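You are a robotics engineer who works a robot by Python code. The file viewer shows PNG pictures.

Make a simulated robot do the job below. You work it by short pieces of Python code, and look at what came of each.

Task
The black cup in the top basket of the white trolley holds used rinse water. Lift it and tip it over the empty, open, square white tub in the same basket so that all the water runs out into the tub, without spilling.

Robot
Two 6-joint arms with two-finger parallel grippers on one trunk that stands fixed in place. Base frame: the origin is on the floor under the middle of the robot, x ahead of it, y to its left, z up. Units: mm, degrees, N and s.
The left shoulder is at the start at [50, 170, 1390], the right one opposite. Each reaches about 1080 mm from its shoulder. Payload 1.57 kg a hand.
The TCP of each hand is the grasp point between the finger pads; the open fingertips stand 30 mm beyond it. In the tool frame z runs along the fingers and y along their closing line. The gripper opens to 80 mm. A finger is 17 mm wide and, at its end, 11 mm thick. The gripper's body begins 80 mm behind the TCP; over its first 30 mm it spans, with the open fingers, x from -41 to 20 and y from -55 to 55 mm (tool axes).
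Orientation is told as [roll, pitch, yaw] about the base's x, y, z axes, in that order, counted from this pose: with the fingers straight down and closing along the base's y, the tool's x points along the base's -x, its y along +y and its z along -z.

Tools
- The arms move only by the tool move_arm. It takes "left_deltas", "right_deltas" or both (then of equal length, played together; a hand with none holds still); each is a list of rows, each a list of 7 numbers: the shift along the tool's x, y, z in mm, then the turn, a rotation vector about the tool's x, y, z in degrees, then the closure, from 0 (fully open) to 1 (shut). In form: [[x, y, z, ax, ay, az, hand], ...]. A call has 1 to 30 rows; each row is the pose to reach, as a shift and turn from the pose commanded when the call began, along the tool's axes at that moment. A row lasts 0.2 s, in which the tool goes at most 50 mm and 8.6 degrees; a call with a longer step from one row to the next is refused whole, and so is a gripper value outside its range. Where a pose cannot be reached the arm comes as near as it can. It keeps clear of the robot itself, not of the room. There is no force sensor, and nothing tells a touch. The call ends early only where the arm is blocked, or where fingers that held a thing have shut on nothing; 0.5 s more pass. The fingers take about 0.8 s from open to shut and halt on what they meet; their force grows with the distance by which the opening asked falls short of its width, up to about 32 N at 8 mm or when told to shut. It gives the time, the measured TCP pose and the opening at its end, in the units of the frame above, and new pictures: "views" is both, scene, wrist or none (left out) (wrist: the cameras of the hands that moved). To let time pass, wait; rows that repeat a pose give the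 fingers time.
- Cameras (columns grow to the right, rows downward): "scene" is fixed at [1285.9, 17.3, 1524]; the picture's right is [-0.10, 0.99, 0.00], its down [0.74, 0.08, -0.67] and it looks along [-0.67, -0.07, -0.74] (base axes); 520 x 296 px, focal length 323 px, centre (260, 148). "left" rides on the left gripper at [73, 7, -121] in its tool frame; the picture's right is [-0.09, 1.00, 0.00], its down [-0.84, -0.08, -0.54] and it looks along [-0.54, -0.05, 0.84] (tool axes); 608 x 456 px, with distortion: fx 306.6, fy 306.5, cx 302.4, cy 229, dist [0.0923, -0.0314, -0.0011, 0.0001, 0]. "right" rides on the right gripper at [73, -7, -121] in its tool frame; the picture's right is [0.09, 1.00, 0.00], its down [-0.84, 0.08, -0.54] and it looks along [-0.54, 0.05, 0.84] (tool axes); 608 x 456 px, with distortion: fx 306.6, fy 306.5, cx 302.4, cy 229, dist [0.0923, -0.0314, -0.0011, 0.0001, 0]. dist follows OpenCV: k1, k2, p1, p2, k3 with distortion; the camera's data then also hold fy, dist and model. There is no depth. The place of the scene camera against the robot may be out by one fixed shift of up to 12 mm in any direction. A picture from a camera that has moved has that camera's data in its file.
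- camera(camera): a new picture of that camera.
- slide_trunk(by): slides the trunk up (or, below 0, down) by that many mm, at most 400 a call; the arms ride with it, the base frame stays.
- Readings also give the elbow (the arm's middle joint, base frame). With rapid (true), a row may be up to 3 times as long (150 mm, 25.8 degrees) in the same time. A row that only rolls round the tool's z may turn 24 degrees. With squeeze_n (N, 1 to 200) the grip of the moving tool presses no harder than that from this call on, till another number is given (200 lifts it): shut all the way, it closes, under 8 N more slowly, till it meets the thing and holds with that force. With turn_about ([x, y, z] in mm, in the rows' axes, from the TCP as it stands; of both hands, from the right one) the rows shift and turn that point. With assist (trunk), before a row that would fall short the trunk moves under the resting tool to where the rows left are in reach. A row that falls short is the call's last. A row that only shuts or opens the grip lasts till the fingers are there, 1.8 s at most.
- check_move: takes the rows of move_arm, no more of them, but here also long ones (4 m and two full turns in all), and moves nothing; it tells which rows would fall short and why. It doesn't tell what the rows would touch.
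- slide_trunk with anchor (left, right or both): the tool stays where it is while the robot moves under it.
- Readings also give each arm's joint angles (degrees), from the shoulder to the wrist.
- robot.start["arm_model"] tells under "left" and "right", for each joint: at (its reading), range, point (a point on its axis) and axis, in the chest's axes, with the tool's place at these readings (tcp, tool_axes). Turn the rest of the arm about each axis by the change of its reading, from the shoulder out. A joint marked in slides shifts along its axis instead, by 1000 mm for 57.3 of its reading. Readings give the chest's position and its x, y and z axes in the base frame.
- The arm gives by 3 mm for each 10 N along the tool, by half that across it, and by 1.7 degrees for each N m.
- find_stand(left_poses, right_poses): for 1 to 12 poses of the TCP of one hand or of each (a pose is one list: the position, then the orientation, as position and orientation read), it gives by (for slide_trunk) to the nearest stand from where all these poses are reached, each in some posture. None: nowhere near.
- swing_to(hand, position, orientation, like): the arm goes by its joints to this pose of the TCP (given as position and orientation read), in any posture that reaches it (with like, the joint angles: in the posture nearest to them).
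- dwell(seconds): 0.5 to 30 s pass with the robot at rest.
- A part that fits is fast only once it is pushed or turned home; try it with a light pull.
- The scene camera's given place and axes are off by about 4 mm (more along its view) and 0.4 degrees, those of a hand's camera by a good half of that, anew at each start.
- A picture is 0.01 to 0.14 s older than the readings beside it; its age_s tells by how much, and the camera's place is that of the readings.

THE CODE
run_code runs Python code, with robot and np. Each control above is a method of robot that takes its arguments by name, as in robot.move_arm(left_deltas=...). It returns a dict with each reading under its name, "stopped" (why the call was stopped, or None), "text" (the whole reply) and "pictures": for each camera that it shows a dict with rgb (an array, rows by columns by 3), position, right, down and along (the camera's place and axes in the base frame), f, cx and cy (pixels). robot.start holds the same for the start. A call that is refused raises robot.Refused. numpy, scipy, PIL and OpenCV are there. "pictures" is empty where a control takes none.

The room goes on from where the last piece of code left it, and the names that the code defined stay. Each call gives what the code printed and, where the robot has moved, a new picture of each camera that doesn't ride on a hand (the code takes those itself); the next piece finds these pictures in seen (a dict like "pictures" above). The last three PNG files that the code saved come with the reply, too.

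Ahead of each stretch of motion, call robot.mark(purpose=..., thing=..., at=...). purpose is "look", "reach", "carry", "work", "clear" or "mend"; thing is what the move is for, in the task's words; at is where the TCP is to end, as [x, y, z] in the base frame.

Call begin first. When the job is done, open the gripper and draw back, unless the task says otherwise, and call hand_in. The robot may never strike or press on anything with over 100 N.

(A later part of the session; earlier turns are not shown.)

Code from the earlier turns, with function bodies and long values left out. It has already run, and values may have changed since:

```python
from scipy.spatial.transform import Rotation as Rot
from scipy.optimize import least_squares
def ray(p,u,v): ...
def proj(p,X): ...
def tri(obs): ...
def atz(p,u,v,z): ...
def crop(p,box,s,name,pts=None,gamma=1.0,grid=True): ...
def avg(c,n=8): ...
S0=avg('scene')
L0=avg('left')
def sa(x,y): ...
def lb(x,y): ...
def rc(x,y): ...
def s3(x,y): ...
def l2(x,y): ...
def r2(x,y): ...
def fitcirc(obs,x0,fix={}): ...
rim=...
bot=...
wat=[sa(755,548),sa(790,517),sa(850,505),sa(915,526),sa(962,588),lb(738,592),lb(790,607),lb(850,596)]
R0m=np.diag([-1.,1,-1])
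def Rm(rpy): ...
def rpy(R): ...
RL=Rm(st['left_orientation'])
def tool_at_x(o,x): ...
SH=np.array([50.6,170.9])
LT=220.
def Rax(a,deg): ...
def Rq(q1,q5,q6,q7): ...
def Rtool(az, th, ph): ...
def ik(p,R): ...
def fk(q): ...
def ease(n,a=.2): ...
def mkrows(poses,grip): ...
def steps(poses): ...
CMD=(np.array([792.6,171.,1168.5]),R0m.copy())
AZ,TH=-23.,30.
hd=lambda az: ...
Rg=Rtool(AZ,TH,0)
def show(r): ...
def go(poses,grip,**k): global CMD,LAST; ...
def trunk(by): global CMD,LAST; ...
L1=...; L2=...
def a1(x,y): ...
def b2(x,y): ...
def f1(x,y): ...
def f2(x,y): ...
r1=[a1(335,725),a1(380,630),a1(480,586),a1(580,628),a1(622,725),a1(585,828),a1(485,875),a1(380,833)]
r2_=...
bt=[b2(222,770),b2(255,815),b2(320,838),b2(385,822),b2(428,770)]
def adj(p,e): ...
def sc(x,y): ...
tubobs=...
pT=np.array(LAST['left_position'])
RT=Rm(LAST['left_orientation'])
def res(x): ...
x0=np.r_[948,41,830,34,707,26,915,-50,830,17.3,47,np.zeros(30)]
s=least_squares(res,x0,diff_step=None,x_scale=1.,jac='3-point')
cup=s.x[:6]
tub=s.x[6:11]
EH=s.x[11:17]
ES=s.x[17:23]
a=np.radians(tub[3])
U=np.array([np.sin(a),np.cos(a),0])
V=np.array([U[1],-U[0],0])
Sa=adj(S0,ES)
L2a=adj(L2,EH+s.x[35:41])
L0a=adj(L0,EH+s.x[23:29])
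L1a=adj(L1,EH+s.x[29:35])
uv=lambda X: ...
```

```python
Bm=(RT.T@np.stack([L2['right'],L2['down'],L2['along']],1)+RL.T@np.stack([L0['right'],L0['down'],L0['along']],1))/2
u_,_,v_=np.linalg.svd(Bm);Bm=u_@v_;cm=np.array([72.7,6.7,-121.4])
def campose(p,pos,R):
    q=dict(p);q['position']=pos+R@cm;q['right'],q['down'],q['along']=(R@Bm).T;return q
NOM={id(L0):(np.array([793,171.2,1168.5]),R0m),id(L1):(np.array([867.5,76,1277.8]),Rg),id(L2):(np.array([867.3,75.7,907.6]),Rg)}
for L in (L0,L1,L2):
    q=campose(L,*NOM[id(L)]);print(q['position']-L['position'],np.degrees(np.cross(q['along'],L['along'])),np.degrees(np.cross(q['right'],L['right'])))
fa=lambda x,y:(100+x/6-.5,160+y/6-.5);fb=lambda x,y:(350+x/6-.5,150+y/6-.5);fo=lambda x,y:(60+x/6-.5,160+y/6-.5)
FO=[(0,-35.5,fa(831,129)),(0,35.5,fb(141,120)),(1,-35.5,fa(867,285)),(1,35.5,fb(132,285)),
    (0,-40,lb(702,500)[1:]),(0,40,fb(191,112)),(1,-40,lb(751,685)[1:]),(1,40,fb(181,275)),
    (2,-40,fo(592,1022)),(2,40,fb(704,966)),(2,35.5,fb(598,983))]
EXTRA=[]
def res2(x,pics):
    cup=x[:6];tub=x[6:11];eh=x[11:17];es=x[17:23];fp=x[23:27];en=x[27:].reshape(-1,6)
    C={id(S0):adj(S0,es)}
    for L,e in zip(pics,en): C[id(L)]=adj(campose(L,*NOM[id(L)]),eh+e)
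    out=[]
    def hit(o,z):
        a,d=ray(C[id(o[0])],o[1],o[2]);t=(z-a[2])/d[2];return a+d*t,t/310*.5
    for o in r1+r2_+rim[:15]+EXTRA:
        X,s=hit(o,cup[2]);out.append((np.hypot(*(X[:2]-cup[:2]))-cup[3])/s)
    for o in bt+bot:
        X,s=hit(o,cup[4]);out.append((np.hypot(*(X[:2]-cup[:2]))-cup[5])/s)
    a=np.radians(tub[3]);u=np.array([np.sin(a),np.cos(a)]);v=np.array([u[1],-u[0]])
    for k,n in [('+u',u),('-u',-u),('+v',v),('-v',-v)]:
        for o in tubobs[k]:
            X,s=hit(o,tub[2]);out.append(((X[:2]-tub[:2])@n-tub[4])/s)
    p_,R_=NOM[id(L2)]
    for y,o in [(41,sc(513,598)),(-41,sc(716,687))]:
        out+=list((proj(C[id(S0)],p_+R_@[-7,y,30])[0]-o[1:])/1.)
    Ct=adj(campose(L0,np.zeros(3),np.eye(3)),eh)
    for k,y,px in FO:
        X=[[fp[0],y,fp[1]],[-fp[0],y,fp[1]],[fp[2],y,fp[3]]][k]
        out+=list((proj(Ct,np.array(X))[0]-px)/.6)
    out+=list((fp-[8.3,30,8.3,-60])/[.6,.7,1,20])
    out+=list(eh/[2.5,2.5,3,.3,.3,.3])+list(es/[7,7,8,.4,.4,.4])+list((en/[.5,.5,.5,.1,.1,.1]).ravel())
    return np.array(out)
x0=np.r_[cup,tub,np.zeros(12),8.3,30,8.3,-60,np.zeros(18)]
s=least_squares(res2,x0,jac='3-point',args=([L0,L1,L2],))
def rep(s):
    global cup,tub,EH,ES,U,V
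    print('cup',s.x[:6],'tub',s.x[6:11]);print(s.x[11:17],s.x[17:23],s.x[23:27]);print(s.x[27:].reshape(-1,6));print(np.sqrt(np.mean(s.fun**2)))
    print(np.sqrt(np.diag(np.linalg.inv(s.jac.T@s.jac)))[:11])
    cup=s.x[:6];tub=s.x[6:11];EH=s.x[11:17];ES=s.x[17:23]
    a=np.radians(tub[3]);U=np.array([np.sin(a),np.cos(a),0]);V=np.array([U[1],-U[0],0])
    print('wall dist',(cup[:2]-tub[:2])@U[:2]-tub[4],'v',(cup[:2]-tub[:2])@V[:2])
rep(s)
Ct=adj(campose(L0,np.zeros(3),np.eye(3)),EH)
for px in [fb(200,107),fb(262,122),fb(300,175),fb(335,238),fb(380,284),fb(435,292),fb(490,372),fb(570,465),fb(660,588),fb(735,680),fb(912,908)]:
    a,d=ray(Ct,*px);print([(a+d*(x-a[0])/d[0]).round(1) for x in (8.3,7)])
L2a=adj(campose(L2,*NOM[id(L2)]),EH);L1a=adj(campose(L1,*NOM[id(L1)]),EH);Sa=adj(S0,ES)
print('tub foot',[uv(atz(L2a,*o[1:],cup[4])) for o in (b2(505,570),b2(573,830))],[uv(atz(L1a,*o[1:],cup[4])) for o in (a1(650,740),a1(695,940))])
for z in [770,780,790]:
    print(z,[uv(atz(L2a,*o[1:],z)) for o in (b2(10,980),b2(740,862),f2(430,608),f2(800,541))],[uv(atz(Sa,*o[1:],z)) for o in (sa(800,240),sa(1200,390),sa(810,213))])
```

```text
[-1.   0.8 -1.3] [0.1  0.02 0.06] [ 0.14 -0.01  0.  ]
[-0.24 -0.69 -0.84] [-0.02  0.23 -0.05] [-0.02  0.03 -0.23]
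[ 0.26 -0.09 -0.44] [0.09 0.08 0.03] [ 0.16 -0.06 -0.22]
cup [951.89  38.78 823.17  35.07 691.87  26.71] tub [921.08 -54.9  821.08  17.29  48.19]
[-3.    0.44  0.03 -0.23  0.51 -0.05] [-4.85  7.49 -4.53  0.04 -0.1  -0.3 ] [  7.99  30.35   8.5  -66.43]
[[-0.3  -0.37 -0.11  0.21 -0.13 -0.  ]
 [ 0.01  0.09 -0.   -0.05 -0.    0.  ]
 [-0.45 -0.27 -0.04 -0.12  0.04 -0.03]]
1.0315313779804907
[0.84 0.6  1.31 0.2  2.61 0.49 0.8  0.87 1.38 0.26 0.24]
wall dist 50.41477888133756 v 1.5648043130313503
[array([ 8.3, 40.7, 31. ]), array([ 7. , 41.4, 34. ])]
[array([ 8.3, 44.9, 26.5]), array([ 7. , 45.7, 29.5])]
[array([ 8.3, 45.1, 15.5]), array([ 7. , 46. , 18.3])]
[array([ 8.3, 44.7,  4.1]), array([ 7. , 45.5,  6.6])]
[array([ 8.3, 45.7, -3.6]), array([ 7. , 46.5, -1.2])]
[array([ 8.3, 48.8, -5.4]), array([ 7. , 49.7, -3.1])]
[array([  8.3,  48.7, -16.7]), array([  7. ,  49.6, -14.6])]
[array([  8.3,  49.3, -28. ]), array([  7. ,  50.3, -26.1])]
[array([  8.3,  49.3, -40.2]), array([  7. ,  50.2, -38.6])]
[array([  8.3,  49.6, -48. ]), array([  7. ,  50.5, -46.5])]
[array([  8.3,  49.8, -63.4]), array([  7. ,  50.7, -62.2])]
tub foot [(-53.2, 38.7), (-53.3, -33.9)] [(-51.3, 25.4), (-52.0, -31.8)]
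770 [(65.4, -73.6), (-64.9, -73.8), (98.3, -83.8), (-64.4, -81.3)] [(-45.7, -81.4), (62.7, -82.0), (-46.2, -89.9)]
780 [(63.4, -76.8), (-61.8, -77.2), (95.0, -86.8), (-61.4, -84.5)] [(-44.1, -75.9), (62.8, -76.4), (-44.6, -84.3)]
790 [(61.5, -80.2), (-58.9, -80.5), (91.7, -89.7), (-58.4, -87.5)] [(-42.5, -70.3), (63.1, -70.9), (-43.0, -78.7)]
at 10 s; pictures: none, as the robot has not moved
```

```python
import time
def boxpts(lo,hi,n):
    g=np.stack(np.meshgrid(*[np.linspace(a,b,k) for a,b,k in zip(lo,hi,n)],indexing='ij'),-1).reshape(-1,3);return g
def handpts(h):
    A=[]
    for sg in (1,-1):
        A+= [boxpts([-8.5,sg*h,-2],[8.5,sg*(h+11),29],[2,2,5]),boxpts([-8.5,sg*h,-80],[8.5,sg*(h+15),-3],[2,2,9])]
    A+=[boxpts([-20,-55,-115],[20,55,-80],[2,5,2]),boxpts([-41,-22,-125],[-20,22,-80],[2,2,2]),boxpts([50,-18,-160],[98,30,-105],[2,2,2])]
    t=np.linspace(0,2*np.pi,10,endpoint=False)
    for z in (-140,-180,-220): A.append(np.stack([50*np.cos(t),50*np.sin(t),z+0*t],1))
    return np.vstack(A)
def sbox(X,c,hu,hv,top,rr):
    d=X[...,:2]-c;q=np.stack([abs(d@U[:2])-hu+rr,abs(d@V[:2])-hv+rr],-1)
    h=np.linalg.norm(np.maximum(q,0),axis=-1)+np.minimum(q.max(-1),0)-rr
    return ext(h,X[...,2]-top)
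def ext(h,z): return np.hypot(np.maximum(h,0),np.maximum(z,0))+np.minimum(np.maximum(h,z),0)
def obst(X):
    d=X[...,:2]-cup[:2]
    return dict(tub=sbox(X,tub[:2],tub[4],tub[4],tub[2],10),
      pot=ext(np.hypot(X[...,0]-1029.5,X[...,1]-174)-90,X[...,2]-905),
      dial=np.linalg.norm(X-[945,122,825],axis=-1)-17,
      sticks=sbox(X,np.array([1036,-68]),56,18,877,2),holder=sbox(X,np.array([1034,-66]),68,36,805,5),
      rim=ext(abs(d@V[:2]+82)-6,X[...,2]-780),
      handle=ext(abs(d@V[:2]-148)-10,abs(X[...,2]-885)-10))
def cupmodel(rimc,c):
    e1=np.cross(c,[0,1,0]);e1/=np.linalg.norm(e1);e2=np.cross(c,e1);t=np.linspace(0,2*np.pi,20,endpoint=False)
    return np.vstack([rimc-c*hh+(35.1-.064*hh)*(np.outer(np.cos(t),e1)+np.outer(np.sin(t),e2)) for hh in np.linspace(0,132,12)])
def fkv(Q,H):
    r=np.radians(Q);z0=0*r[:,0]
    R=(Rot.from_rotvec(np.c_[z0,z0,r[:,0]])*Rot.from_rotvec(np.c_[-r[:,2],z0,z0])*Rot.from_rotvec(np.c_[z0,-r[:,3]-np.pi/2,z0])*Rot.from_rotvec(np.c_[z0,z0,r[:,4]])).as_matrix()@R0m
    return np.c_[SH[0]+Q[:,1]*np.cos(r[:,0]),SH[1]+Q[:,1]*np.sin(r[:,0]),H+z0]+LT*R[:,:,2],R
def cupstate(Pp,R,rimc,c):
    a=R@c;rcn=Pp+R@rimc;dn=np.array([0,0,-1.])+a*a[:,2:3];dn/=np.linalg.norm(dn,axis=1,keepdims=True)+1e-9
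    return np.degrees(np.arccos(np.clip(a[:,2],-1,1))),rcn+34*dn,a,rcn
# water held against tilt
g=boxpts([-34,-34,.5],[34,34,127.5],[69,69,128]);g=g[np.hypot(g[:,0],g[:,1])<24.7+.064*g[:,2]]
print('volume',[(h,(g[:,2]<h).sum()/1000) for h in (52,58,64)])
print([(t,int(((g[:,2]-128)*np.cos(np.radians(t))-(g[:,0]-32.9)*np.sin(np.radians(t))<0).sum()/1000)) for t in range(55,95,3)])
THG=35.;AZG=-25.;HG=920.
Rg2=Rtool(AZG,THG,0);pg=np.r_[cup[:2],HG-234*np.sin(np.radians(THG))]-14*Rg2[:,2]
qg=ik(pg,Rg2);print('grasp',pg,qg,{k:round(v.min(),1) for k,v in obst(pg+handpts(35.5)@Rg2.T).items()})
cT=Rg2.T@[0,0,1.];rimT=Rg2.T@(cup[:3]-pg)
from scipy.interpolate import BSpline
def plan(qs,H,rimT,cT,lipz,N=40,K=9,tmax=115,back=16,init=None):
    PT=np.vstack([handpts(33),cupmodel(rimT,cT)])
    kn=np.r_[[0]*3,np.linspace(0,1,K-2),[1]*3];ss=np.linspace(0,1,N+1);B=BSpline(kn,np.eye(K),3)(ss)
    tt=ss*tmax;sc_=np.array([12,1,2.5,2.5,1.5])
    def f(x):
        Cp=np.vstack([qs,x.reshape(-1,5)]);Q=B@Cp;Pp,R=fkv(Q,H);t,lip,a,rcn=cupstate(Pp,R,rimT,cT)
        X=Pp[:,None]+PT@R.transpose(0,2,1);D=obst(X)
        ah=a[:,:2]/(np.linalg.norm(a[:,:2],axis=1,keepdims=True)+1e-9)
        w=np.clip((tt-45)/12,0,1)**2
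        bk=np.interp(tt,[85,115],[back,back*.4])[:,None]
        o=[(t-tt)[1:]*.7,((lip[:,:2]-tub[:2]+bk*ah)*w[:,None]).ravel()*.8,(lip[:,2]-lipz)*w*.25,np.maximum(Q[:,4]-167,0)*5,np.maximum(Q[:,3]+20,0)*3,np.maximum(Q[:,1]-870,0),np.maximum(-25-Q[:,0],0)*6]
        for k,v in D.items(): o.append(np.maximum(dict(tub=15,dial=25,pot=25).get(k,18)-v.min(1),0)*1.5)
        o+=[(np.diff(Q,2,axis=0)*sc_).ravel()*1.5,(np.diff(Q,axis=0)*sc_).ravel()*.15,np.diff(Pp,2,axis=0).ravel()*3,np.diff(Pp,axis=0).ravel()*.4]
        return np.concatenate(o)
    if init is None: init=np.array([qs+(np.array([-23,790,-55,-70,110])-qs)*min(1,k/5) for k in range(1,K)])
    s=least_squares(f,init.ravel(),x_scale=np.tile(1/sc_,K-1),max_nfev=60)
    Cp=np.vstack([qs,s.x.reshape(-1,5)]);return BSpline(kn,Cp,3),s.cost,PT
def report(Q,H,PT,rimT,cT):
    Pp,R=fkv(Q,H);t,lip,a,rcn=cupstate(Pp,R,rimT,cT);D=obst(Pp[:,None]+PT@R.transpose(0,2,1))
    for i in range(len(Q)):
        d=lip[i,:2]-tub[:2]
        print('t%4.0f az%5.0f lip uv %4.0f %4.0f z %4.0f'%(t[i],np.degrees(np.arctan2(a[i,1],a[i,0])),d@U[:2],d@V[:2],lip[i,2]),Q[i].round(0),Pp[i].round(0),*['%s %.0f'%(k,D[k][i].min()) for k in ('tub','pot','dial','rim','sticks')])
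for H in (1010,1025):
    t0=time.time();sp,c_,PT=plan(qg[:5],H,rimT,cT,855);print('H',H,c_,time.time()-t0)
    report(sp(np.linspace(0,1,13)),H,PT,rimT,cT)
```

```text
volume [(52, np.float64(113.688)), (58, np.float64(128.71)), (64, np.float64(144.156))]
[(55, 195), (58, 181), (61, 164), (64, 145), (67, 122), (70, 98), (73, 74), (76, 51), (79, 31), (82, 14), (85, 2), (88, 0), (91, 0), (94, 0)]
grasp [941.49  43.63 793.81] [ -4.02 729.36  27.08 -40.11 146.23 920.  ] {'tub': np.float64(1.6), 'pot': np.float64(17.2), 'dial': np.float64(5.0), 'sticks': np.float64(81.8), 'holder': np.float64(61.3), 'rim': np.float64(27.5), 'handle': np.float64(146.4)}
H 1010 375.07493474326543 5.167433977127075
t   0 az   35 lip uv   99    2 z  913 [ -4. 729.  27. -40. 146.] [941.  44. 884.] tub 22 pot 20 dial 37 rim 50 sticks 64
t  10 az -115 lip uv   47   -4 z  910 [ -7. 718.  14. -36. 151.] [937.  30. 886.] tub 18 pot 32 dial 41 rim 51 sticks 62
t  19 az -112 lip uv   30   -4 z  906 [-10. 710.   1. -33. 156.] [932.  18. 890.] tub 15 pot 34 dial 40 rim 52 sticks 63
t  29 az -109 lip uv   16   -3 z  902 [-12. 706. -13. -33. 161.] [927.   7. 894.] tub 15 pot 33 dial 34 rim 53 sticks 65
t  39 az -105 lip uv    6   -2 z  896 [-15. 707. -27. -36. 165.] [922.  -1. 895.] tub 18 pot 31 dial 27 rim 52 sticks 68
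t  49 az  -99 lip uv    4   -2 z  886 [-17. 715. -38. -42. 167.] [917.  -3. 895.] tub 23 pot 27 dial 24 rim 49 sticks 71
t  60 az  -94 lip uv    8   -3 z  878 [-19. 727. -47. -50. 166.] [912.  -2. 896.] tub 22 pot 24 dial 26 rim 51 sticks 72
t  70 az  -90 lip uv   11   -4 z  872 [-21. 744. -53. -57. 162.] [910.  -2. 898.] tub 24 pot 25 dial 22 rim 59 sticks 73
t  79 az  -88 lip uv   13   -5 z  866 [-22. 761. -55. -63. 155.] [909.  -5. 899.] tub 25 pot 27 dial 26 rim 71 sticks 72
t  87 az  -89 lip uv   14   -4 z  860 [-23. 777. -57. -67. 146.] [911.  -9. 899.] tub 25 pot 26 dial 34 rim 80 sticks 69
t  96 az  -94 lip uv   13   -3 z  856 [-24. 791. -58. -70. 135.] [915. -17. 900.] tub 29 pot 26 dial 46 rim 83 sticks 65
t 105 az -102 lip uv   10   -1 z  854 [-24. 802. -59. -71. 121.] [919. -27. 903.] tub 32 pot 30 dial 66 rim 90 sticks 62
t 113 az -113 lip uv    7    1 z  855 [-25. 811. -61. -72. 106.] [924. -37. 907.] tub 33 pot 38 dial 91 rim 89 sticks 53
H 1025 298.7864399686552 3.532024621963501
t   0 az   35 lip uv   99    2 z  928 [ -4. 729.  27. -40. 146.] [941.  44. 899.] tub 22 pot 20 dial 38 rim 52 sticks 65
t   9 az -106 lip uv   46   -3 z  920 [ -7. 716.  13. -37. 152.] [933.  32. 897.] tub 20 pot 33 dial 38 rim 47 sticks 68
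t  19 az -104 lip uv   29   -6 z  912 [-10. 708.  -1. -36. 158.] [924.  20. 896.] tub 17 pot 38 dial 35 rim 42 sticks 72
t  29 az -101 lip uv   14   -9 z  904 [-13. 704. -15. -37. 162.] [915.   8. 896.] tub 15 pot 40 dial 30 rim 38 sticks 77
t  40 az  -96 lip uv    3   -9 z  892 [-16. 708. -27. -42. 165.] [907.  -0. 894.] tub 15 pot 41 dial 27 rim 34 sticks 81
t  50 az  -89 lip uv    2   -8 z  879 [-18. 724. -37. -51. 167.] [902.  -3. 890.] tub 16 pot 42 dial 24 rim 29 sticks 79
t  60 az  -82 lip uv    8   -9 z  869 [-20. 747. -45. -61. 167.] [899.  -2. 888.] tub 14 pot 46 dial 23 rim 31 sticks 80
t  68 az  -77 lip uv   13   -9 z  863 [-22. 772. -49. -69. 164.] [898.  -2. 889.] tub 15 pot 50 dial 28 rim 41 sticks 80
t  77 az  -76 lip uv   15   -8 z  857 [-23. 795. -51. -75. 157.] [899.  -4. 891.] tub 16 pot 51 dial 34 rim 55 sticks 78
t  86 az  -79 lip uv   14   -7 z  855 [-23. 812. -53. -79. 147.] [904. -10. 895.] tub 21 pot 44 dial 39 rim 71 sticks 73
t  96 az  -87 lip uv   11   -5 z  854 [-24. 826. -55. -80. 133.] [911. -18. 900.] tub 30 pot 36 dial 49 rim 79 sticks 67
t 105 az  -97 lip uv    9   -2 z  855 [-25. 839. -56. -81. 118.] [918. -28. 905.] tub 33 pot 33 dial 66 rim 90 sticks 62
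t 111 az -110 lip uv    7    1 z  856 [-25. 850. -58. -82. 102.] [925. -37. 909.] tub 34 pot 37 dial 87 rim 98 sticks 51
at 10 s; pictures: none, as the robot has not moved
```

```python
robot.mark(purpose='reach',thing='black cup',at=[941.5,43.6,794])
r=trunk(-98)
L3=avg('left',6)
NOM[id(L3)]=(NOM[id(L2)][0]+[0,0,-98],Rg)
L3a=adj(campose(L3,*NOM[id(L3)]),EH)
print(campose(L3,*NOM[id(L3)])['position']-L3['position'])
t=np.linspace(0,2*np.pi,60)
def ring(c,z,r_): return np.c_[c[0]+r_*np.cos(t),c[1]+r_*np.sin(t),z+0*t]
def tubline():
    s_=np.linspace(-38,38,14)[:,None];c=np.r_[tub[:3]]
    return np.vstack([c+U*tub[4]+s_*V,c-U*tub[4]+s_*V,c+V*tub[4]+s_*U,c-V*tub[4]+s_*U])
M=np.vstack([ring(cup,cup[2],cup[3]),ring(cup,cup[4],cup[5]),tubline()])
crop(L3,(0,0,608,456),2,'a.png',gamma=.7,grid=False,pts=proj(L3a,M))
crop(L3,(220,20,460,260),5,'b.png',gamma=.7,pts=proj(L3a,M))
```

```text
None 11.6 [867.7, 74.9, 811.3] [-0.2, 59.8, 156.5] 70.8 [-1.8, 0.0, 5.6, 8.2, 32.1, -36.2, 142.0] [2.3, 0.9, 921.1]
cmd [867.   76.4 810.5]
[ 0.06  0.11 -1.24]
at 12 s; pictures: scene, a.png, b.png
```

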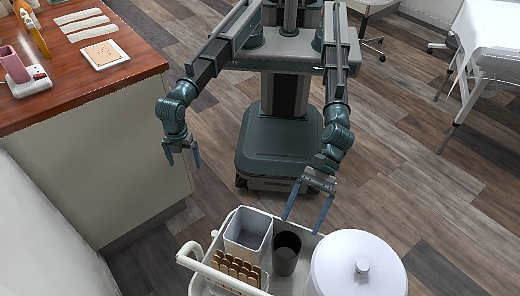

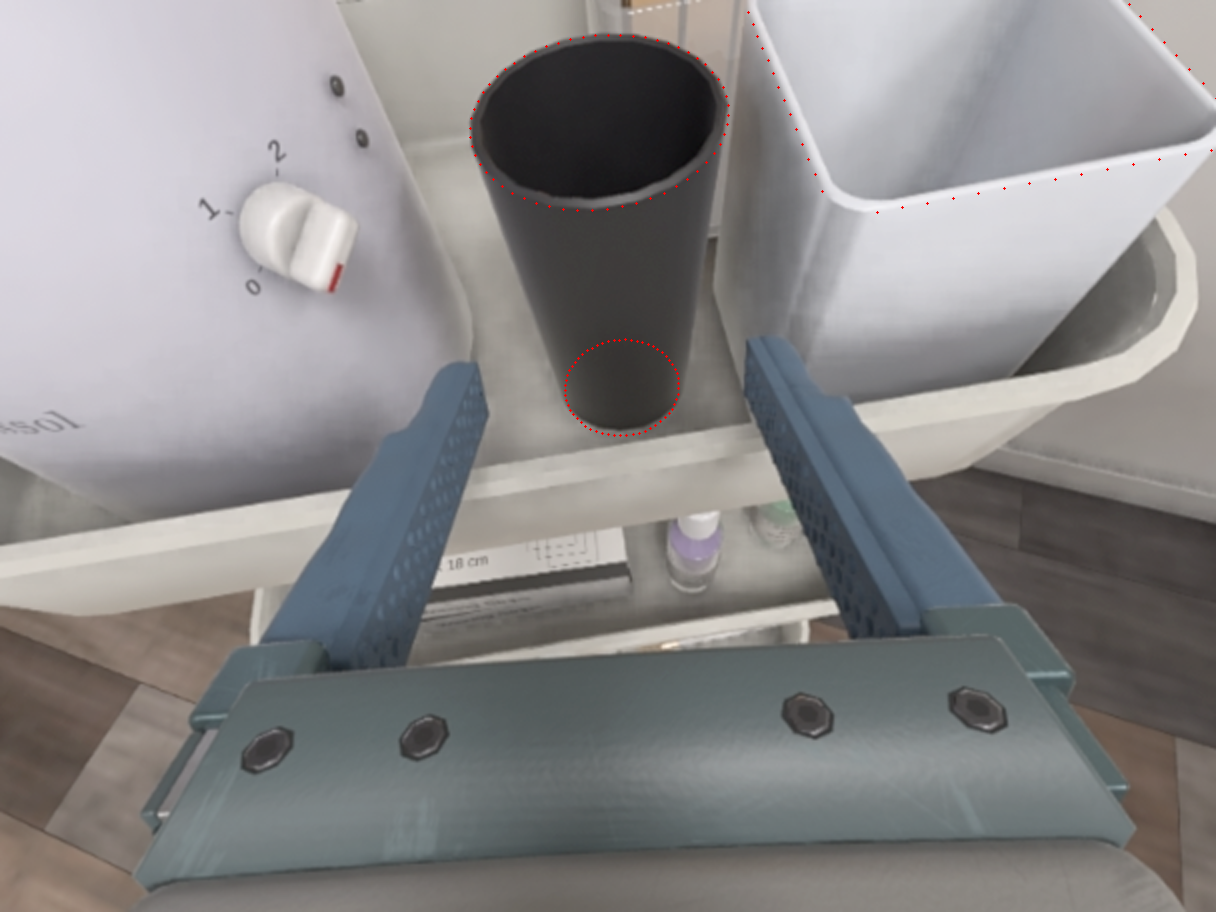

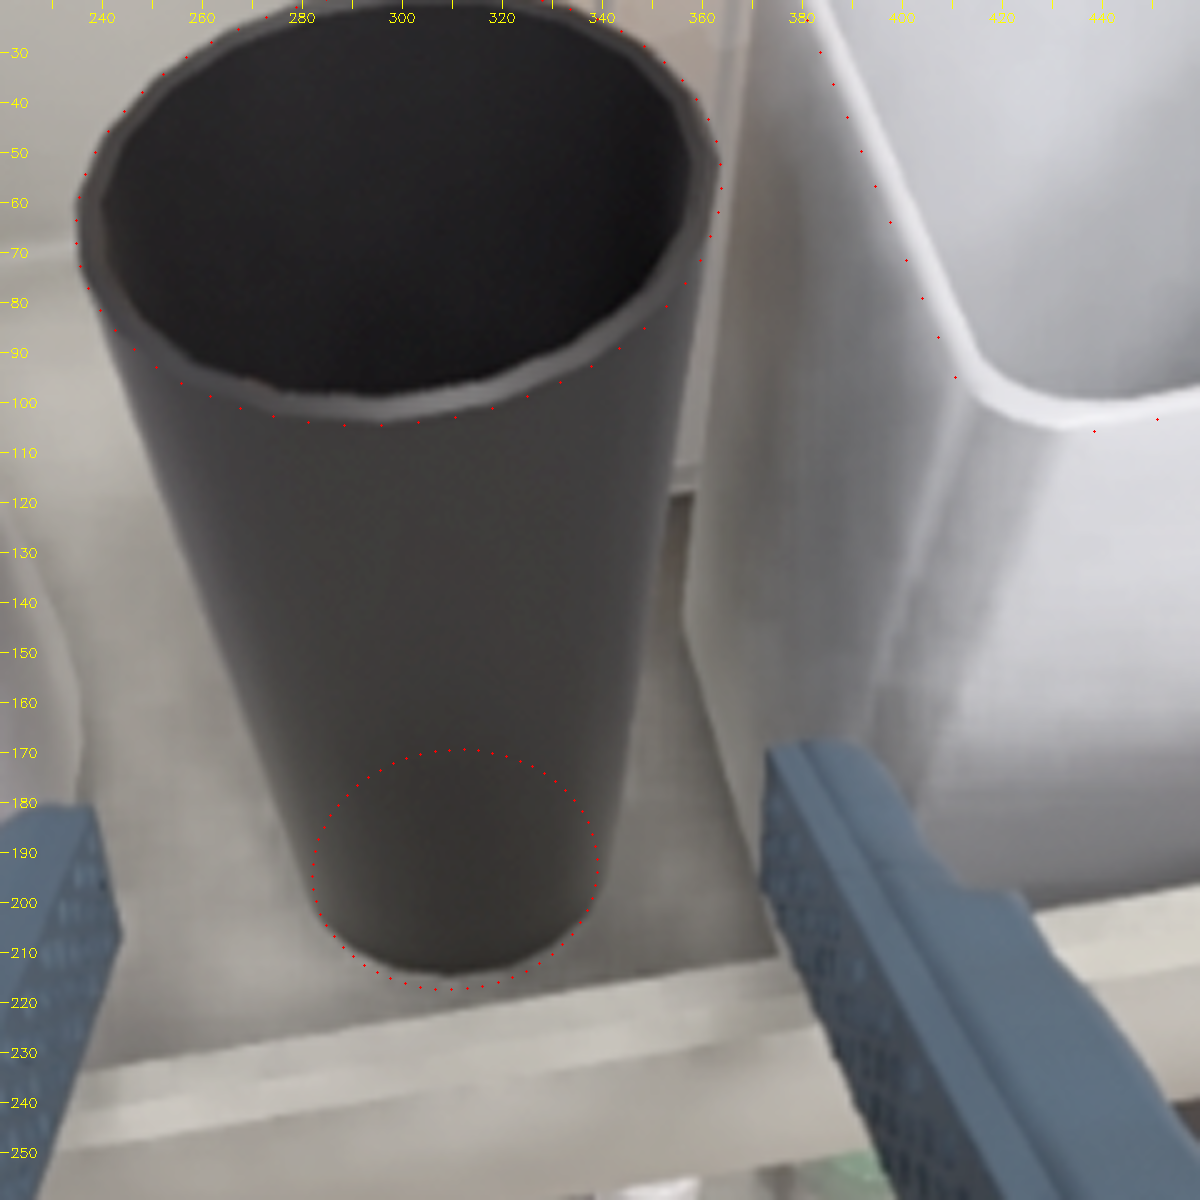

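```python
def b3(x,y): return (L3,220+x/5-.5,20+y/5-.5)
def f3(x,y): return (L3,x/2-.5,y/2-.5)
EXTRA=[b3(75,210),b3(105,135),b3(185,57),b3(280,14),b3(640,45),b3(700,105),b3(720,170),b3(590,362),b3(490,405),b3(385,422),b3(280,417),f3(610,34)]
tubobs['+u']+=[b3(815,20),b3(890,200),b3(960,372)];tubobs['-v']+=[b3(1100,425),b3(1195,409),f3(1180,153)];tubobs['-u']+=[f3(1140,17),f3(1200,84)]
bt+=[b3(330,925),b3(385,965),b3(450,975),b3(520,965),b3(580,922)]
s=least_squares(res2,np.r_[s.x,np.zeros(6)] if len(s.x)==45 else s.x,jac='3-point',args=([L0,L1,L2,L3],));rep(s);BA=s.x.copy()
CA={id(L):adj(campose(L,*NOM[id(L)]),EH+e) for L,e in zip([L0,L1,L2,L3],BA[27:].reshape(-1,6))};CA[id(S0)]=adj(S0,ES)
A_=lambda o:(CA[id(o[0])],o[1],o[2])
for n,obs in [('dial top corner',[f3(356,222),a1(225,895),(L0,275.3,193)]),('dial red end',[f3(331,291),a1(183,968),(L0,282.3,184.5)])]:
    X,e=tri([A_(o) for o in obs]);print(n,X,e,uv(X))
for z in [776,779,782]:
    print(z,[uv(atz(*A_(o),z)) for o in (b3(100,1070),b3(770,957),b2(10,980),b2(740,862),sa(800,240),sa(1200,390))])
OFF=NOM[id(L3)][0]-CMD[0];print('OFF',OFF)
qc=ik(*CMD);HG=qc[5]
Rg2=Rtool(AZG,THG,0)
pg=np.r_[cup[:2]-OFF[:2],HG-234*np.sin(np.radians(THG))]-14*Rg2[:,2]
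poses=[]
for e in ease(11,.3):
    k=np.clip((e-.15)/.85,0,1);k=k*k*(3-2*k)
    R=Rtool(AZ+(AZG-AZ)*e,TH+(THG-TH)*k,0);p=CMD[0]+(pg-CMD[0])*e;p[2]=HG+LT*R[2,2];poses.append((p,R))
def densefingers(h):
    return np.vstack([b for sg in (1,-1) for b in (boxpts([-8.3,sg*h,-2],[8.3,sg*(h+10.7),28.5],[3,2,16]),boxpts([-8.3,sg*h,-80],[8.3,sg*(h+14.6),-3],[3,2,30]))])
def cupd(X,c=None):
    c=cup if c is None else c
    return ext(np.hypot(X[:,0]-c[0],X[:,1]-c[1])-(c[3]-.064*(c[2]-X[:,2])),X[:,2]-c[2])
for p,R in poses:
    X=p+OFF+densefingers(35.5)@R.T
    print(p.round(1),{k:float(round(v.min(),1)) for k,v in obst(X).items() if k in('tub','dial','rim','pot')},'cup',cupd(X[:len(X)//2]).min().round(1),cupd(X[len(X)//2:]).min().round(1))
print(robot.check_move(left_deltas=mkrows(poses,.11))['text'])
```

```text
cup [952.39  38.69 822.76  35.13 695.24  27.54] tub [921.44 -55.46 820.6   17.25  48.06]
[-2.96  0.52 -0.1  -0.23  0.49 -0.04] [-5.5   8.08 -5.82  0.07 -0.08 -0.33] [  7.99  30.22   8.51 -66.59]
[[-0.31 -0.34 -0.09  0.18 -0.13  0.  ]
 [ 0.04  0.01  0.01 -0.01  0.01 -0.  ]
 [-0.4  -0.4   0.22 -0.09  0.03 -0.02]
 [-0.08  0.28 -0.32 -0.05 -0.01  0.01]]
1.0228763638117542
[0.73 0.48 0.88 0.15 1.82 0.4  0.7  0.68 0.9  0.2  0.19]
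wall dist 51.02673103335032 v 1.6347119264998557
dial top corner [943.2 109.7 825.5] [0.3, 0.2, 0.5] (65.1, -29.8)
dial red end [933.8 123.5 817. ] [1.0, 1.9, 1.4] (75.5, -42.9)
776 [(49.8, -77.1), (-29.1, -76.9), (64.6, -76.1), (-62.8, -76.4), (-44.9, -78.2), (62.9, -78.8)]
779 [(49.1, -78.7), (-28.3, -78.5), (63.9, -77.0), (-61.8, -77.4), (-44.4, -76.6), (62.9, -77.1)]
782 [(48.4, -80.3), (-27.5, -80.1), (63.3, -78.0), (-61.0, -78.4), (-43.9, -74.8), (63.0, -75.5)]
OFF [ 0.3  -0.68 -0.9 ]
[868.5  75.7 810.5] {'tub': 24.8, 'pot': 44.4, 'dial': 24.8, 'rim': 8.2} cup 37.5 38.3
[872.9  73.8 810.5] {'tub': 21.0, 'pot': 41.6, 'dial': 22.4, 'rim': 10.0} cup 33.5 34.1
[880.2  70.7 810.4] {'tub': 15.2, 'pot': 37.2, 'dial': 19.4, 'rim': 13.9} cup 27.0 27.3
[889.8  66.6 809. ] {'tub': 9.9, 'pot': 32.1, 'dial': 17.0, 'rim': 17.7} cup 19.2 19.1
[899.5  62.4 806.2] {'tub': 8.2, 'pot': 27.7, 'dial': 12.9, 'rim': 20.4} cup 12.3 12.0
[909.2  58.2 802.6] {'tub': 7.0, 'pot': 24.1, 'dial': 10.5, 'rim': 22.6} cup 7.0 6.4
[918.9  54.  799. ] {'tub': 5.2, 'pot': 21.5, 'dial': 8.8, 'rim': 25.5} cup 3.7 3.0
[928.5  49.9 796.1] {'tub': 4.1, 'pot': 19.8, 'dial': 7.0, 'rim': 29.2} cup 2.9 2.3
[935.8  46.7 794.7] {'tub': 3.3, 'pot': 19.1, 'dial': 5.8, 'rim': 32.7} cup 2.5 2.2
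[940.2  44.8 794.3] {'tub': 2.8, 'pot': 17.8, 'dial': 5.4, 'rim': 35.2} cup 2.2 2.1
[941.7  44.2 794.3] {'tub': 2.6, 'pot': 17.4, 'dial': 5.3, 'rim': 36.1} cup 2.1 2.1
every row is in reach
at 12 s; pictures: scene
```

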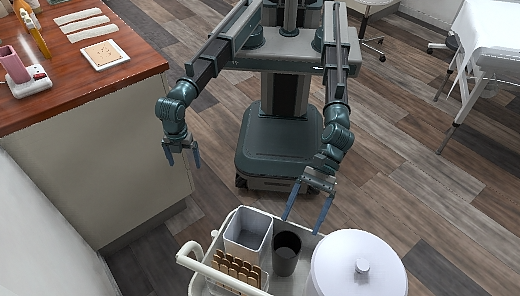

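```python
APP=[CMD]+poses
r=go(poses,.11)
L4=avg('left',4)
def hc(L): return adj(campose(L,CMD[0]+OFF,CMD[1]),EH)
M=np.vstack([ring(cup,cup[2],cup[3]),ring(cup,cup[4],cup[5]),tubline()])
crop(L4,(0,0,608,456),2,'a.png',gamma=.7,grid=False,pts=proj(hc(L4),M))
S4=avg('scene',3);crop(S4,(200,166,360,296),7,'b.png',gamma=.7)
```

```text
None 14.7 [941.2, 42.5, 794.5] [0.0, 55.0, 154.9] 70.8 [-4.0, 0.0, 8.2, 10.6, 27.2, -40.1, 146.0] [2.4, 0.9, 921.1]
cmd [941.7  44.2 794.3] [  0.  55. 155.]
at 15 s; pictures: scene, a.png, b.png
```

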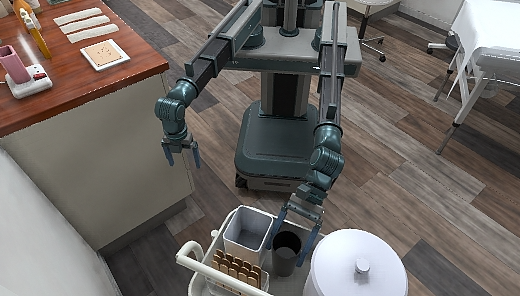

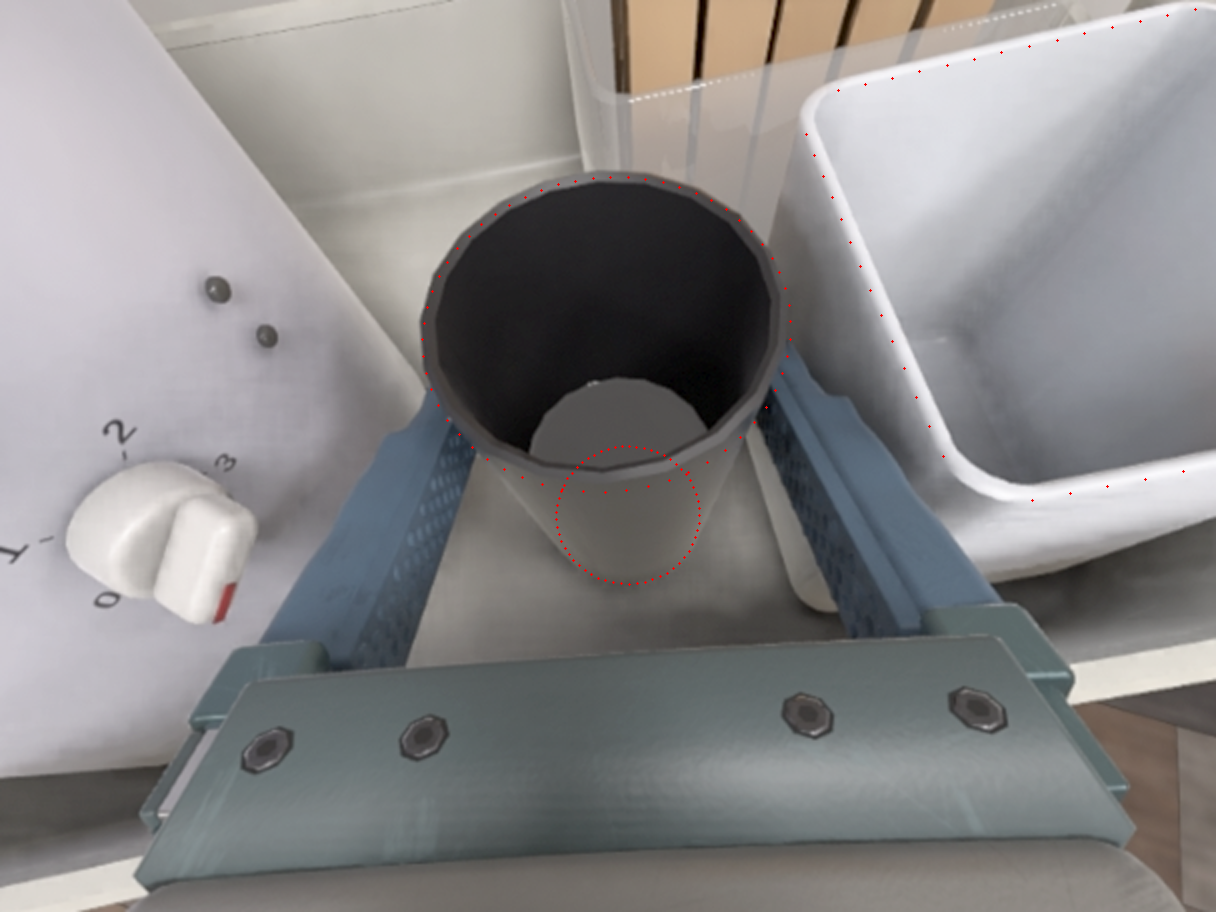

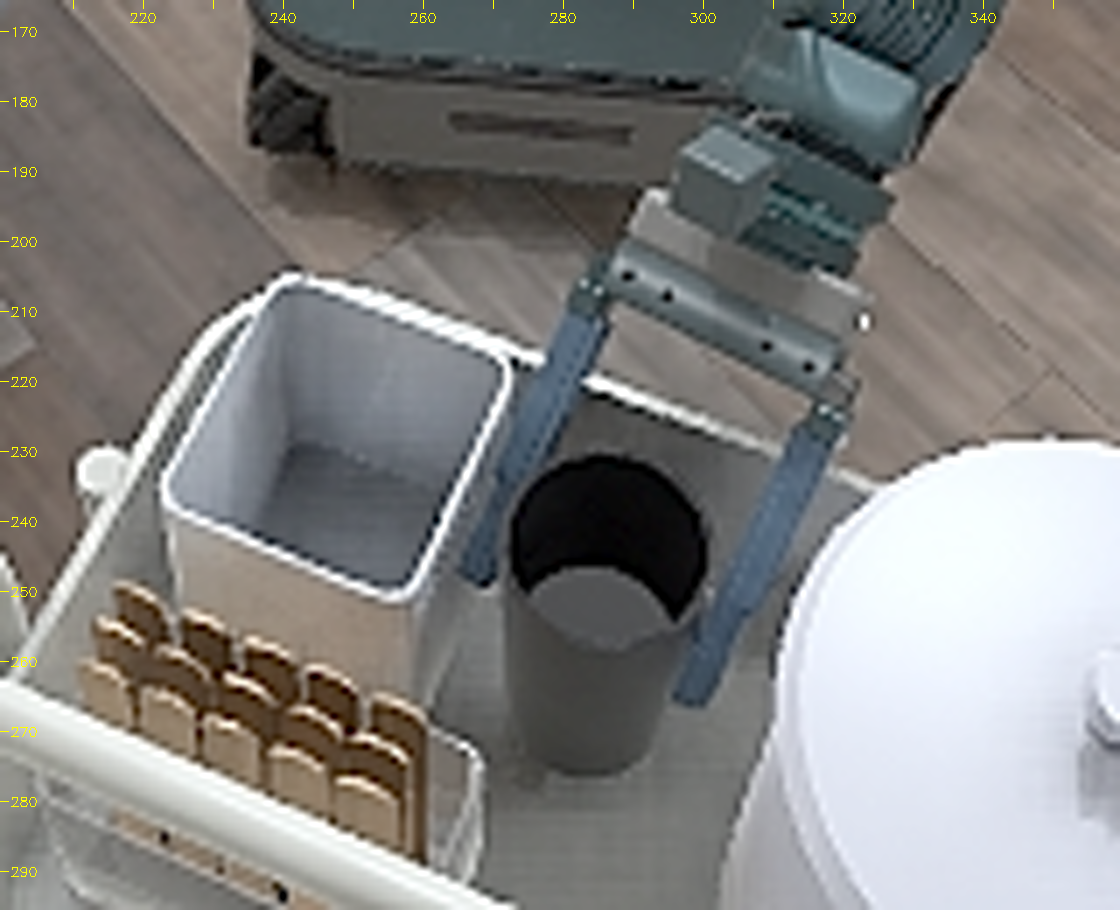

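```python
GRASP=CMD
r=go([CMD],1.,squeeze_n=25)
L5=avg('left',4)
crop(L5,(0,0,608,456),2,'a.png',gamma=.7,grid=False,pts=proj(hc(L5),M))
print(r['text'])
```

```text
None 15.8 [940.8, 43.0, 794.4] [-0.4, 54.9, 154.7] 67.9 [-4.0, 0.0, 8.2, 10.6, 27.1, -40.1, 146.0] [2.5, 0.9, 921.1]
cmd [941.7  44.2 794.3] [  0.  55. 155.]
time: 15.8
left_position: [940.8, 43.0, 794.4]
left_orientation: [-0.4, 54.9, 154.7]
left_grip_width: 67.9
left_joint angles: [-4.0, 0.0, 8.2, 10.6, 27.1, -40.1, 146.0]
left_elbow: [674.9, 128.7, 920.4]
right_position: [634.1, -310.3, 700.2]
right_orientation: [0.1, 0.2, 0.0]
right_grip_width: 79.8
right_joint angles: [13.5, 0.0, 5.7, 5.7, 0.0, -90.0, -13.5]
right_elbow: [533.8, -286.5, 923.0]
left joints allow a turn about the tool's z of: [310.0, -20.0]
trunk travel left (down, up): [-427.0, 543.0]
chest position: [2.5, 0.9, 921.1]
chest axes: [[1.0, 0.0, -0.0016], [0.0, 1.0, 0.0003], [0.0016, -0.0003, 1.0]]
at 16 s; pictures: scene, a.png
```

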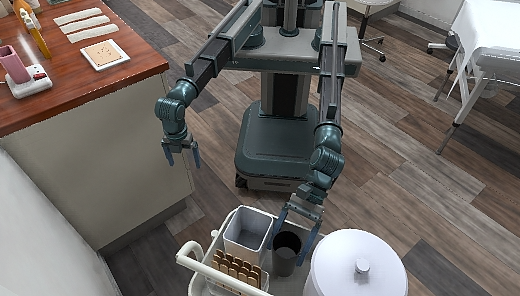

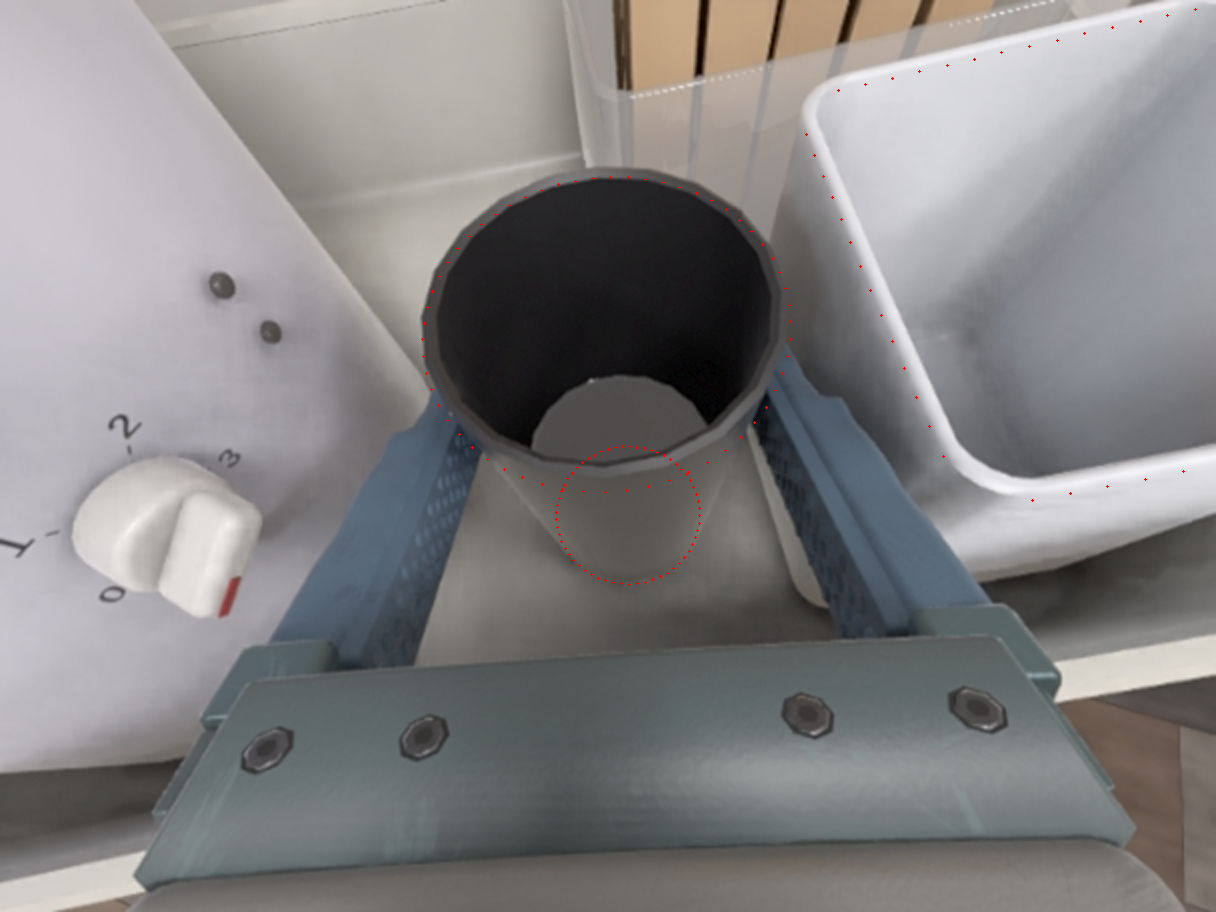

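```python
robot.mark(purpose='carry',thing='black cup',at=[941.5,43.6,897])
r=trunk(103)
L6=avg('left',4)
M2=np.vstack([ring(cup,cup[2]+103,cup[3]),ring(cup,cup[4]+103,cup[5]),tubline()])
crop(L6,(0,0,608,456),2,'a.png',gamma=.7,grid=False,pts=proj(hc(L6),M2))
S6=avg('scene',3);crop(S6,(200,136,360,296),6,'b.png',gamma=.7,pts=proj(CA[id(S0)],M2))
```

```text
None 17.5 [942.0, 43.7, 896.2] [-0.1, 55.1, 154.8] 67.9 [-3.9, 0.0, 8.2, 10.6, 27.3, -40.0, 145.9] [0.8, 0.3, 1024.1]
cmd [941.7  44.2 897.3]
at 17 s; pictures: scene, a.png, b.png
```

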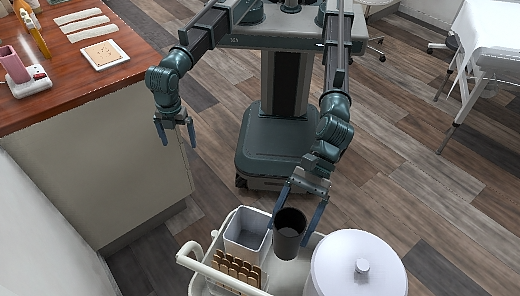

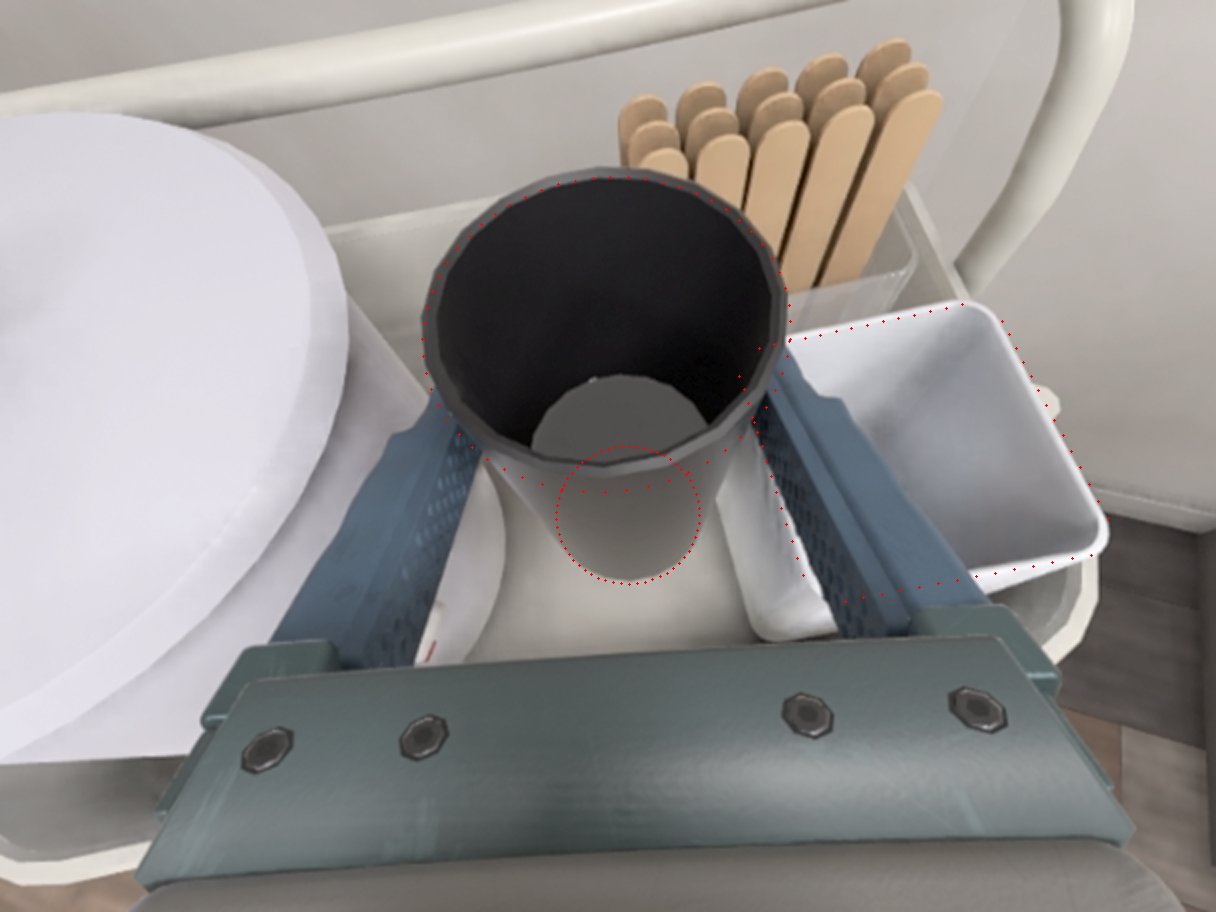

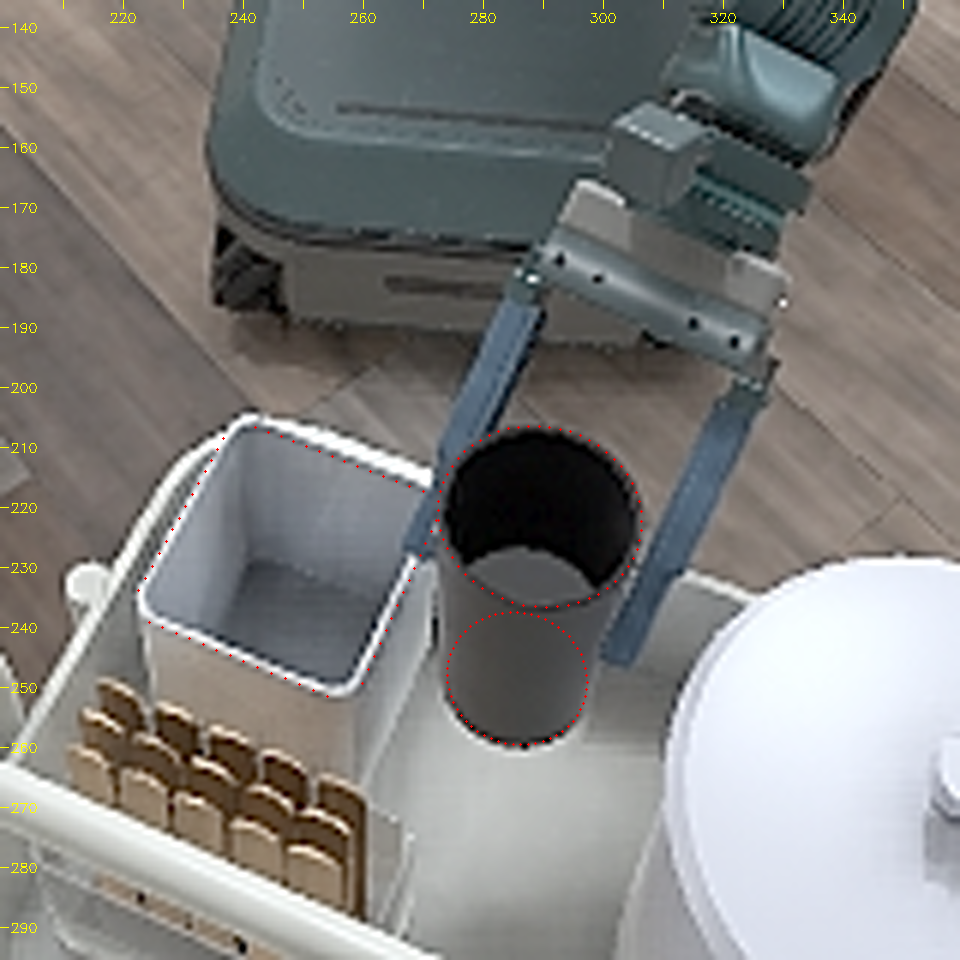

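```python
HOLD=CMD;qh=ik(*CMD);H=qh[5]
cT=CMD[1].T@[0,0,1.];rimT=CMD[1].T@(cup[:3]+[0,0,103-.7]+2*hd(AZG)-(CMD[0]+OFF));print(rimT,cT,H)
def plan(qs,H,rimT,cT,lipz,N=46,K=10,tmax=116,back=15):
    PT=np.vstack([handpts(34),cupmodel(rimT,cT)])
    kn=np.r_[[0]*3,np.linspace(0,1,K-2),[1]*3];ss=np.linspace(0,1,N+1);B=BSpline(kn,np.eye(K),3)(ss)
    tt=ss*tmax;sc_=np.array([12,1,2.5,2.5,1.5])
    def f(x):
        Cp=np.vstack([qs,x.reshape(-1,5)]);Q=B@Cp;Pp,R=fkv(Q,H);Pp=Pp+OFF;t,lip,a,rcn=cupstate(Pp,R,rimT,cT)
        X=Pp[:,None]+PT@R.transpose(0,2,1);D=obst(X)
        ah=a[:,:2]/(np.linalg.norm(a[:,:2],axis=1,keepdims=True)+1e-9)
        w=np.clip((tt-42)/14,0,1)**2
        bk=np.interp(tt,[85,115],[back,back*.5])[:,None]
        o=[(t-tt)[1:]*1.,((lip[:,:2]-tub[:2]+bk*ah)*w[:,None]).ravel()*1.,(lip[:,2]-lipz)*w*.3,np.maximum(Q[:,4]-164.5,0)*6,np.maximum(Q[:,3]+20,0)*3,np.maximum(Q[:,1]-870,0),np.maximum(-25-Q[:,0],0)*6]
        for k,v in D.items(): o.append(np.maximum(dict(tub=14,dial=22,pot=20).get(k,18)-v.min(1),0)*2)
        o+=[(np.diff(Q,2,axis=0)*sc_).ravel()*2,(np.diff(Q,axis=0)*sc_).ravel()*.15,np.diff(Pp,2,axis=0).ravel()*5,np.diff(Pp,axis=0).ravel()*.5]
        return np.concatenate(o)
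    init=np.array([qs+(np.array([-23,790,-55,-70,110])-qs)*min(1,k/6) for k in range(1,K)])
    s=least_squares(f,init.ravel(),x_scale=np.tile(1/sc_,K-1),max_nfev=80)
    Cp=np.vstack([qs,s.x.reshape(-1,5)]);return BSpline(kn,Cp,3),s.cost,PT
sp,c_,PT=plan(qh[:5],H,rimT,cT,850)
report(sp(np.linspace(0,1,21)),H,PT,rimT,cT)
def seg(s0,s1,n,a=.2):
    Pp,R=fkv(sp(s0+(s1-s0)*ease(n,a)),H);return list(zip(Pp,R))
allp=seg(0,1,30,.01)
print(robot.check_move(left_deltas=mkrows(allp,1.))['text'])
print(steps(seg(0,.44,17,.25)))
```

```text
[31.19 -0.   -5.4 ] [ 0.82  0.   -0.57] 1023.5
t   0 az  -61 lip uv   99    3 z  926 [ -4. 730.  27. -40. 146.] [942.  44. 897.] tub 23 pot 18 dial 38 rim 53 sticks 63
t   6 az -115 lip uv   55   -3 z  923 [ -6. 722.  20. -37. 149.] [939.  37. 898.] tub 23 pot 26 dial 40 rim 54 sticks 62
t  12 az -113 lip uv   44   -3 z  921 [ -7. 716.  12. -35. 151.] [935.  29. 899.] tub 22 pot 32 dial 39 rim 54 sticks 62
t  17 az -112 lip uv   34   -3 z  918 [ -9. 711.   5. -34. 153.] [932.  22. 901.] tub 21 pot 33 dial 37 rim 55 sticks 63
t  23 az -110 lip uv   26   -3 z  915 [-11. 708.  -3. -33. 156.] [928.  15. 902.] tub 21 pot 32 dial 34 rim 55 sticks 64
t  29 az -108 lip uv   18   -3 z  911 [-12. 706. -11. -34. 158.] [925.   9. 903.] tub 23 pot 31 dial 30 rim 55 sticks 66
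t  35 az -106 lip uv   13   -3 z  906 [-13. 707. -18. -35. 160.] [922.   5. 903.] tub 25 pot 29 dial 27 rim 54 sticks 68
t  41 az -103 lip uv   10   -3 z  899 [-15. 709. -25. -38. 160.] [920.   3. 902.] tub 27 pot 26 dial 23 rim 53 sticks 70
t  48 az -101 lip uv    9   -3 z  890 [-16. 714. -30. -41. 159.] [917.   3. 899.] tub 27 pot 23 dial 21 rim 51 sticks 72
t  54 az  -98 lip uv   10   -3 z  882 [-17. 720. -35. -45. 157.] [916.   2. 896.] tub 23 pot 20 dial 21 rim 50 sticks 71
t  59 az  -96 lip uv   11   -3 z  874 [-18. 729. -38. -49. 155.] [914.   2. 893.] tub 19 pot 20 dial 23 rim 49 sticks 70
t  65 az  -94 lip uv   12   -3 z  866 [-19. 739. -41. -53. 152.] [913.   1. 891.] tub 16 pot 19 dial 22 rim 50 sticks 69
t  70 az  -93 lip uv   12   -4 z  861 [-19. 748. -43. -56. 149.] [913.  -1. 890.] tub 16 pot 20 dial 20 rim 53 sticks 68
t  76 az  -93 lip uv   12   -4 z  857 [-20. 757. -46. -59. 145.] [913.  -4. 891.] tub 16 pot 19 dial 20 rim 62 sticks 68
t  82 az  -94 lip uv   12   -4 z  855 [-21. 767. -48. -62. 140.] [914.  -7. 893.] tub 18 pot 19 dial 22 rim 72 sticks 66
t  87 az  -96 lip uv   13   -3 z  853 [-22. 778. -50. -65. 134.] [915. -11. 895.] tub 21 pot 20 dial 28 rim 76 sticks 65
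t  93 az  -98 lip uv   13   -2 z  852 [-23. 789. -52. -68. 128.] [917. -15. 897.] tub 26 pot 21 dial 37 rim 79 sticks 63
t  99 az -101 lip uv   12   -2 z  851 [-23. 801. -53. -71. 121.] [920. -21. 900.] tub 29 pot 23 dial 49 rim 83 sticks 62
t 104 az -106 lip uv   11   -1 z  851 [-24. 811. -55. -73. 113.] [922. -27. 903.] tub 30 pot 27 dial 64 rim 89 sticks 56
t 109 az -113 lip uv   10    0 z  852 [-25. 821. -56. -75. 103.] [925. -34. 906.] tub 31 pot 32 dial 80 rim 95 sticks 50
t 113 az -121 lip uv    8    1 z  855 [-25. 831. -58. -76.  93.] [927. -40. 909.] tub 33 pot 38 dial 97 rim 97 sticks 46
every row is in reach
(np.float64(5.690104100872174), np.float64(4.880230119130816))
at 17 s; pictures: scene
```

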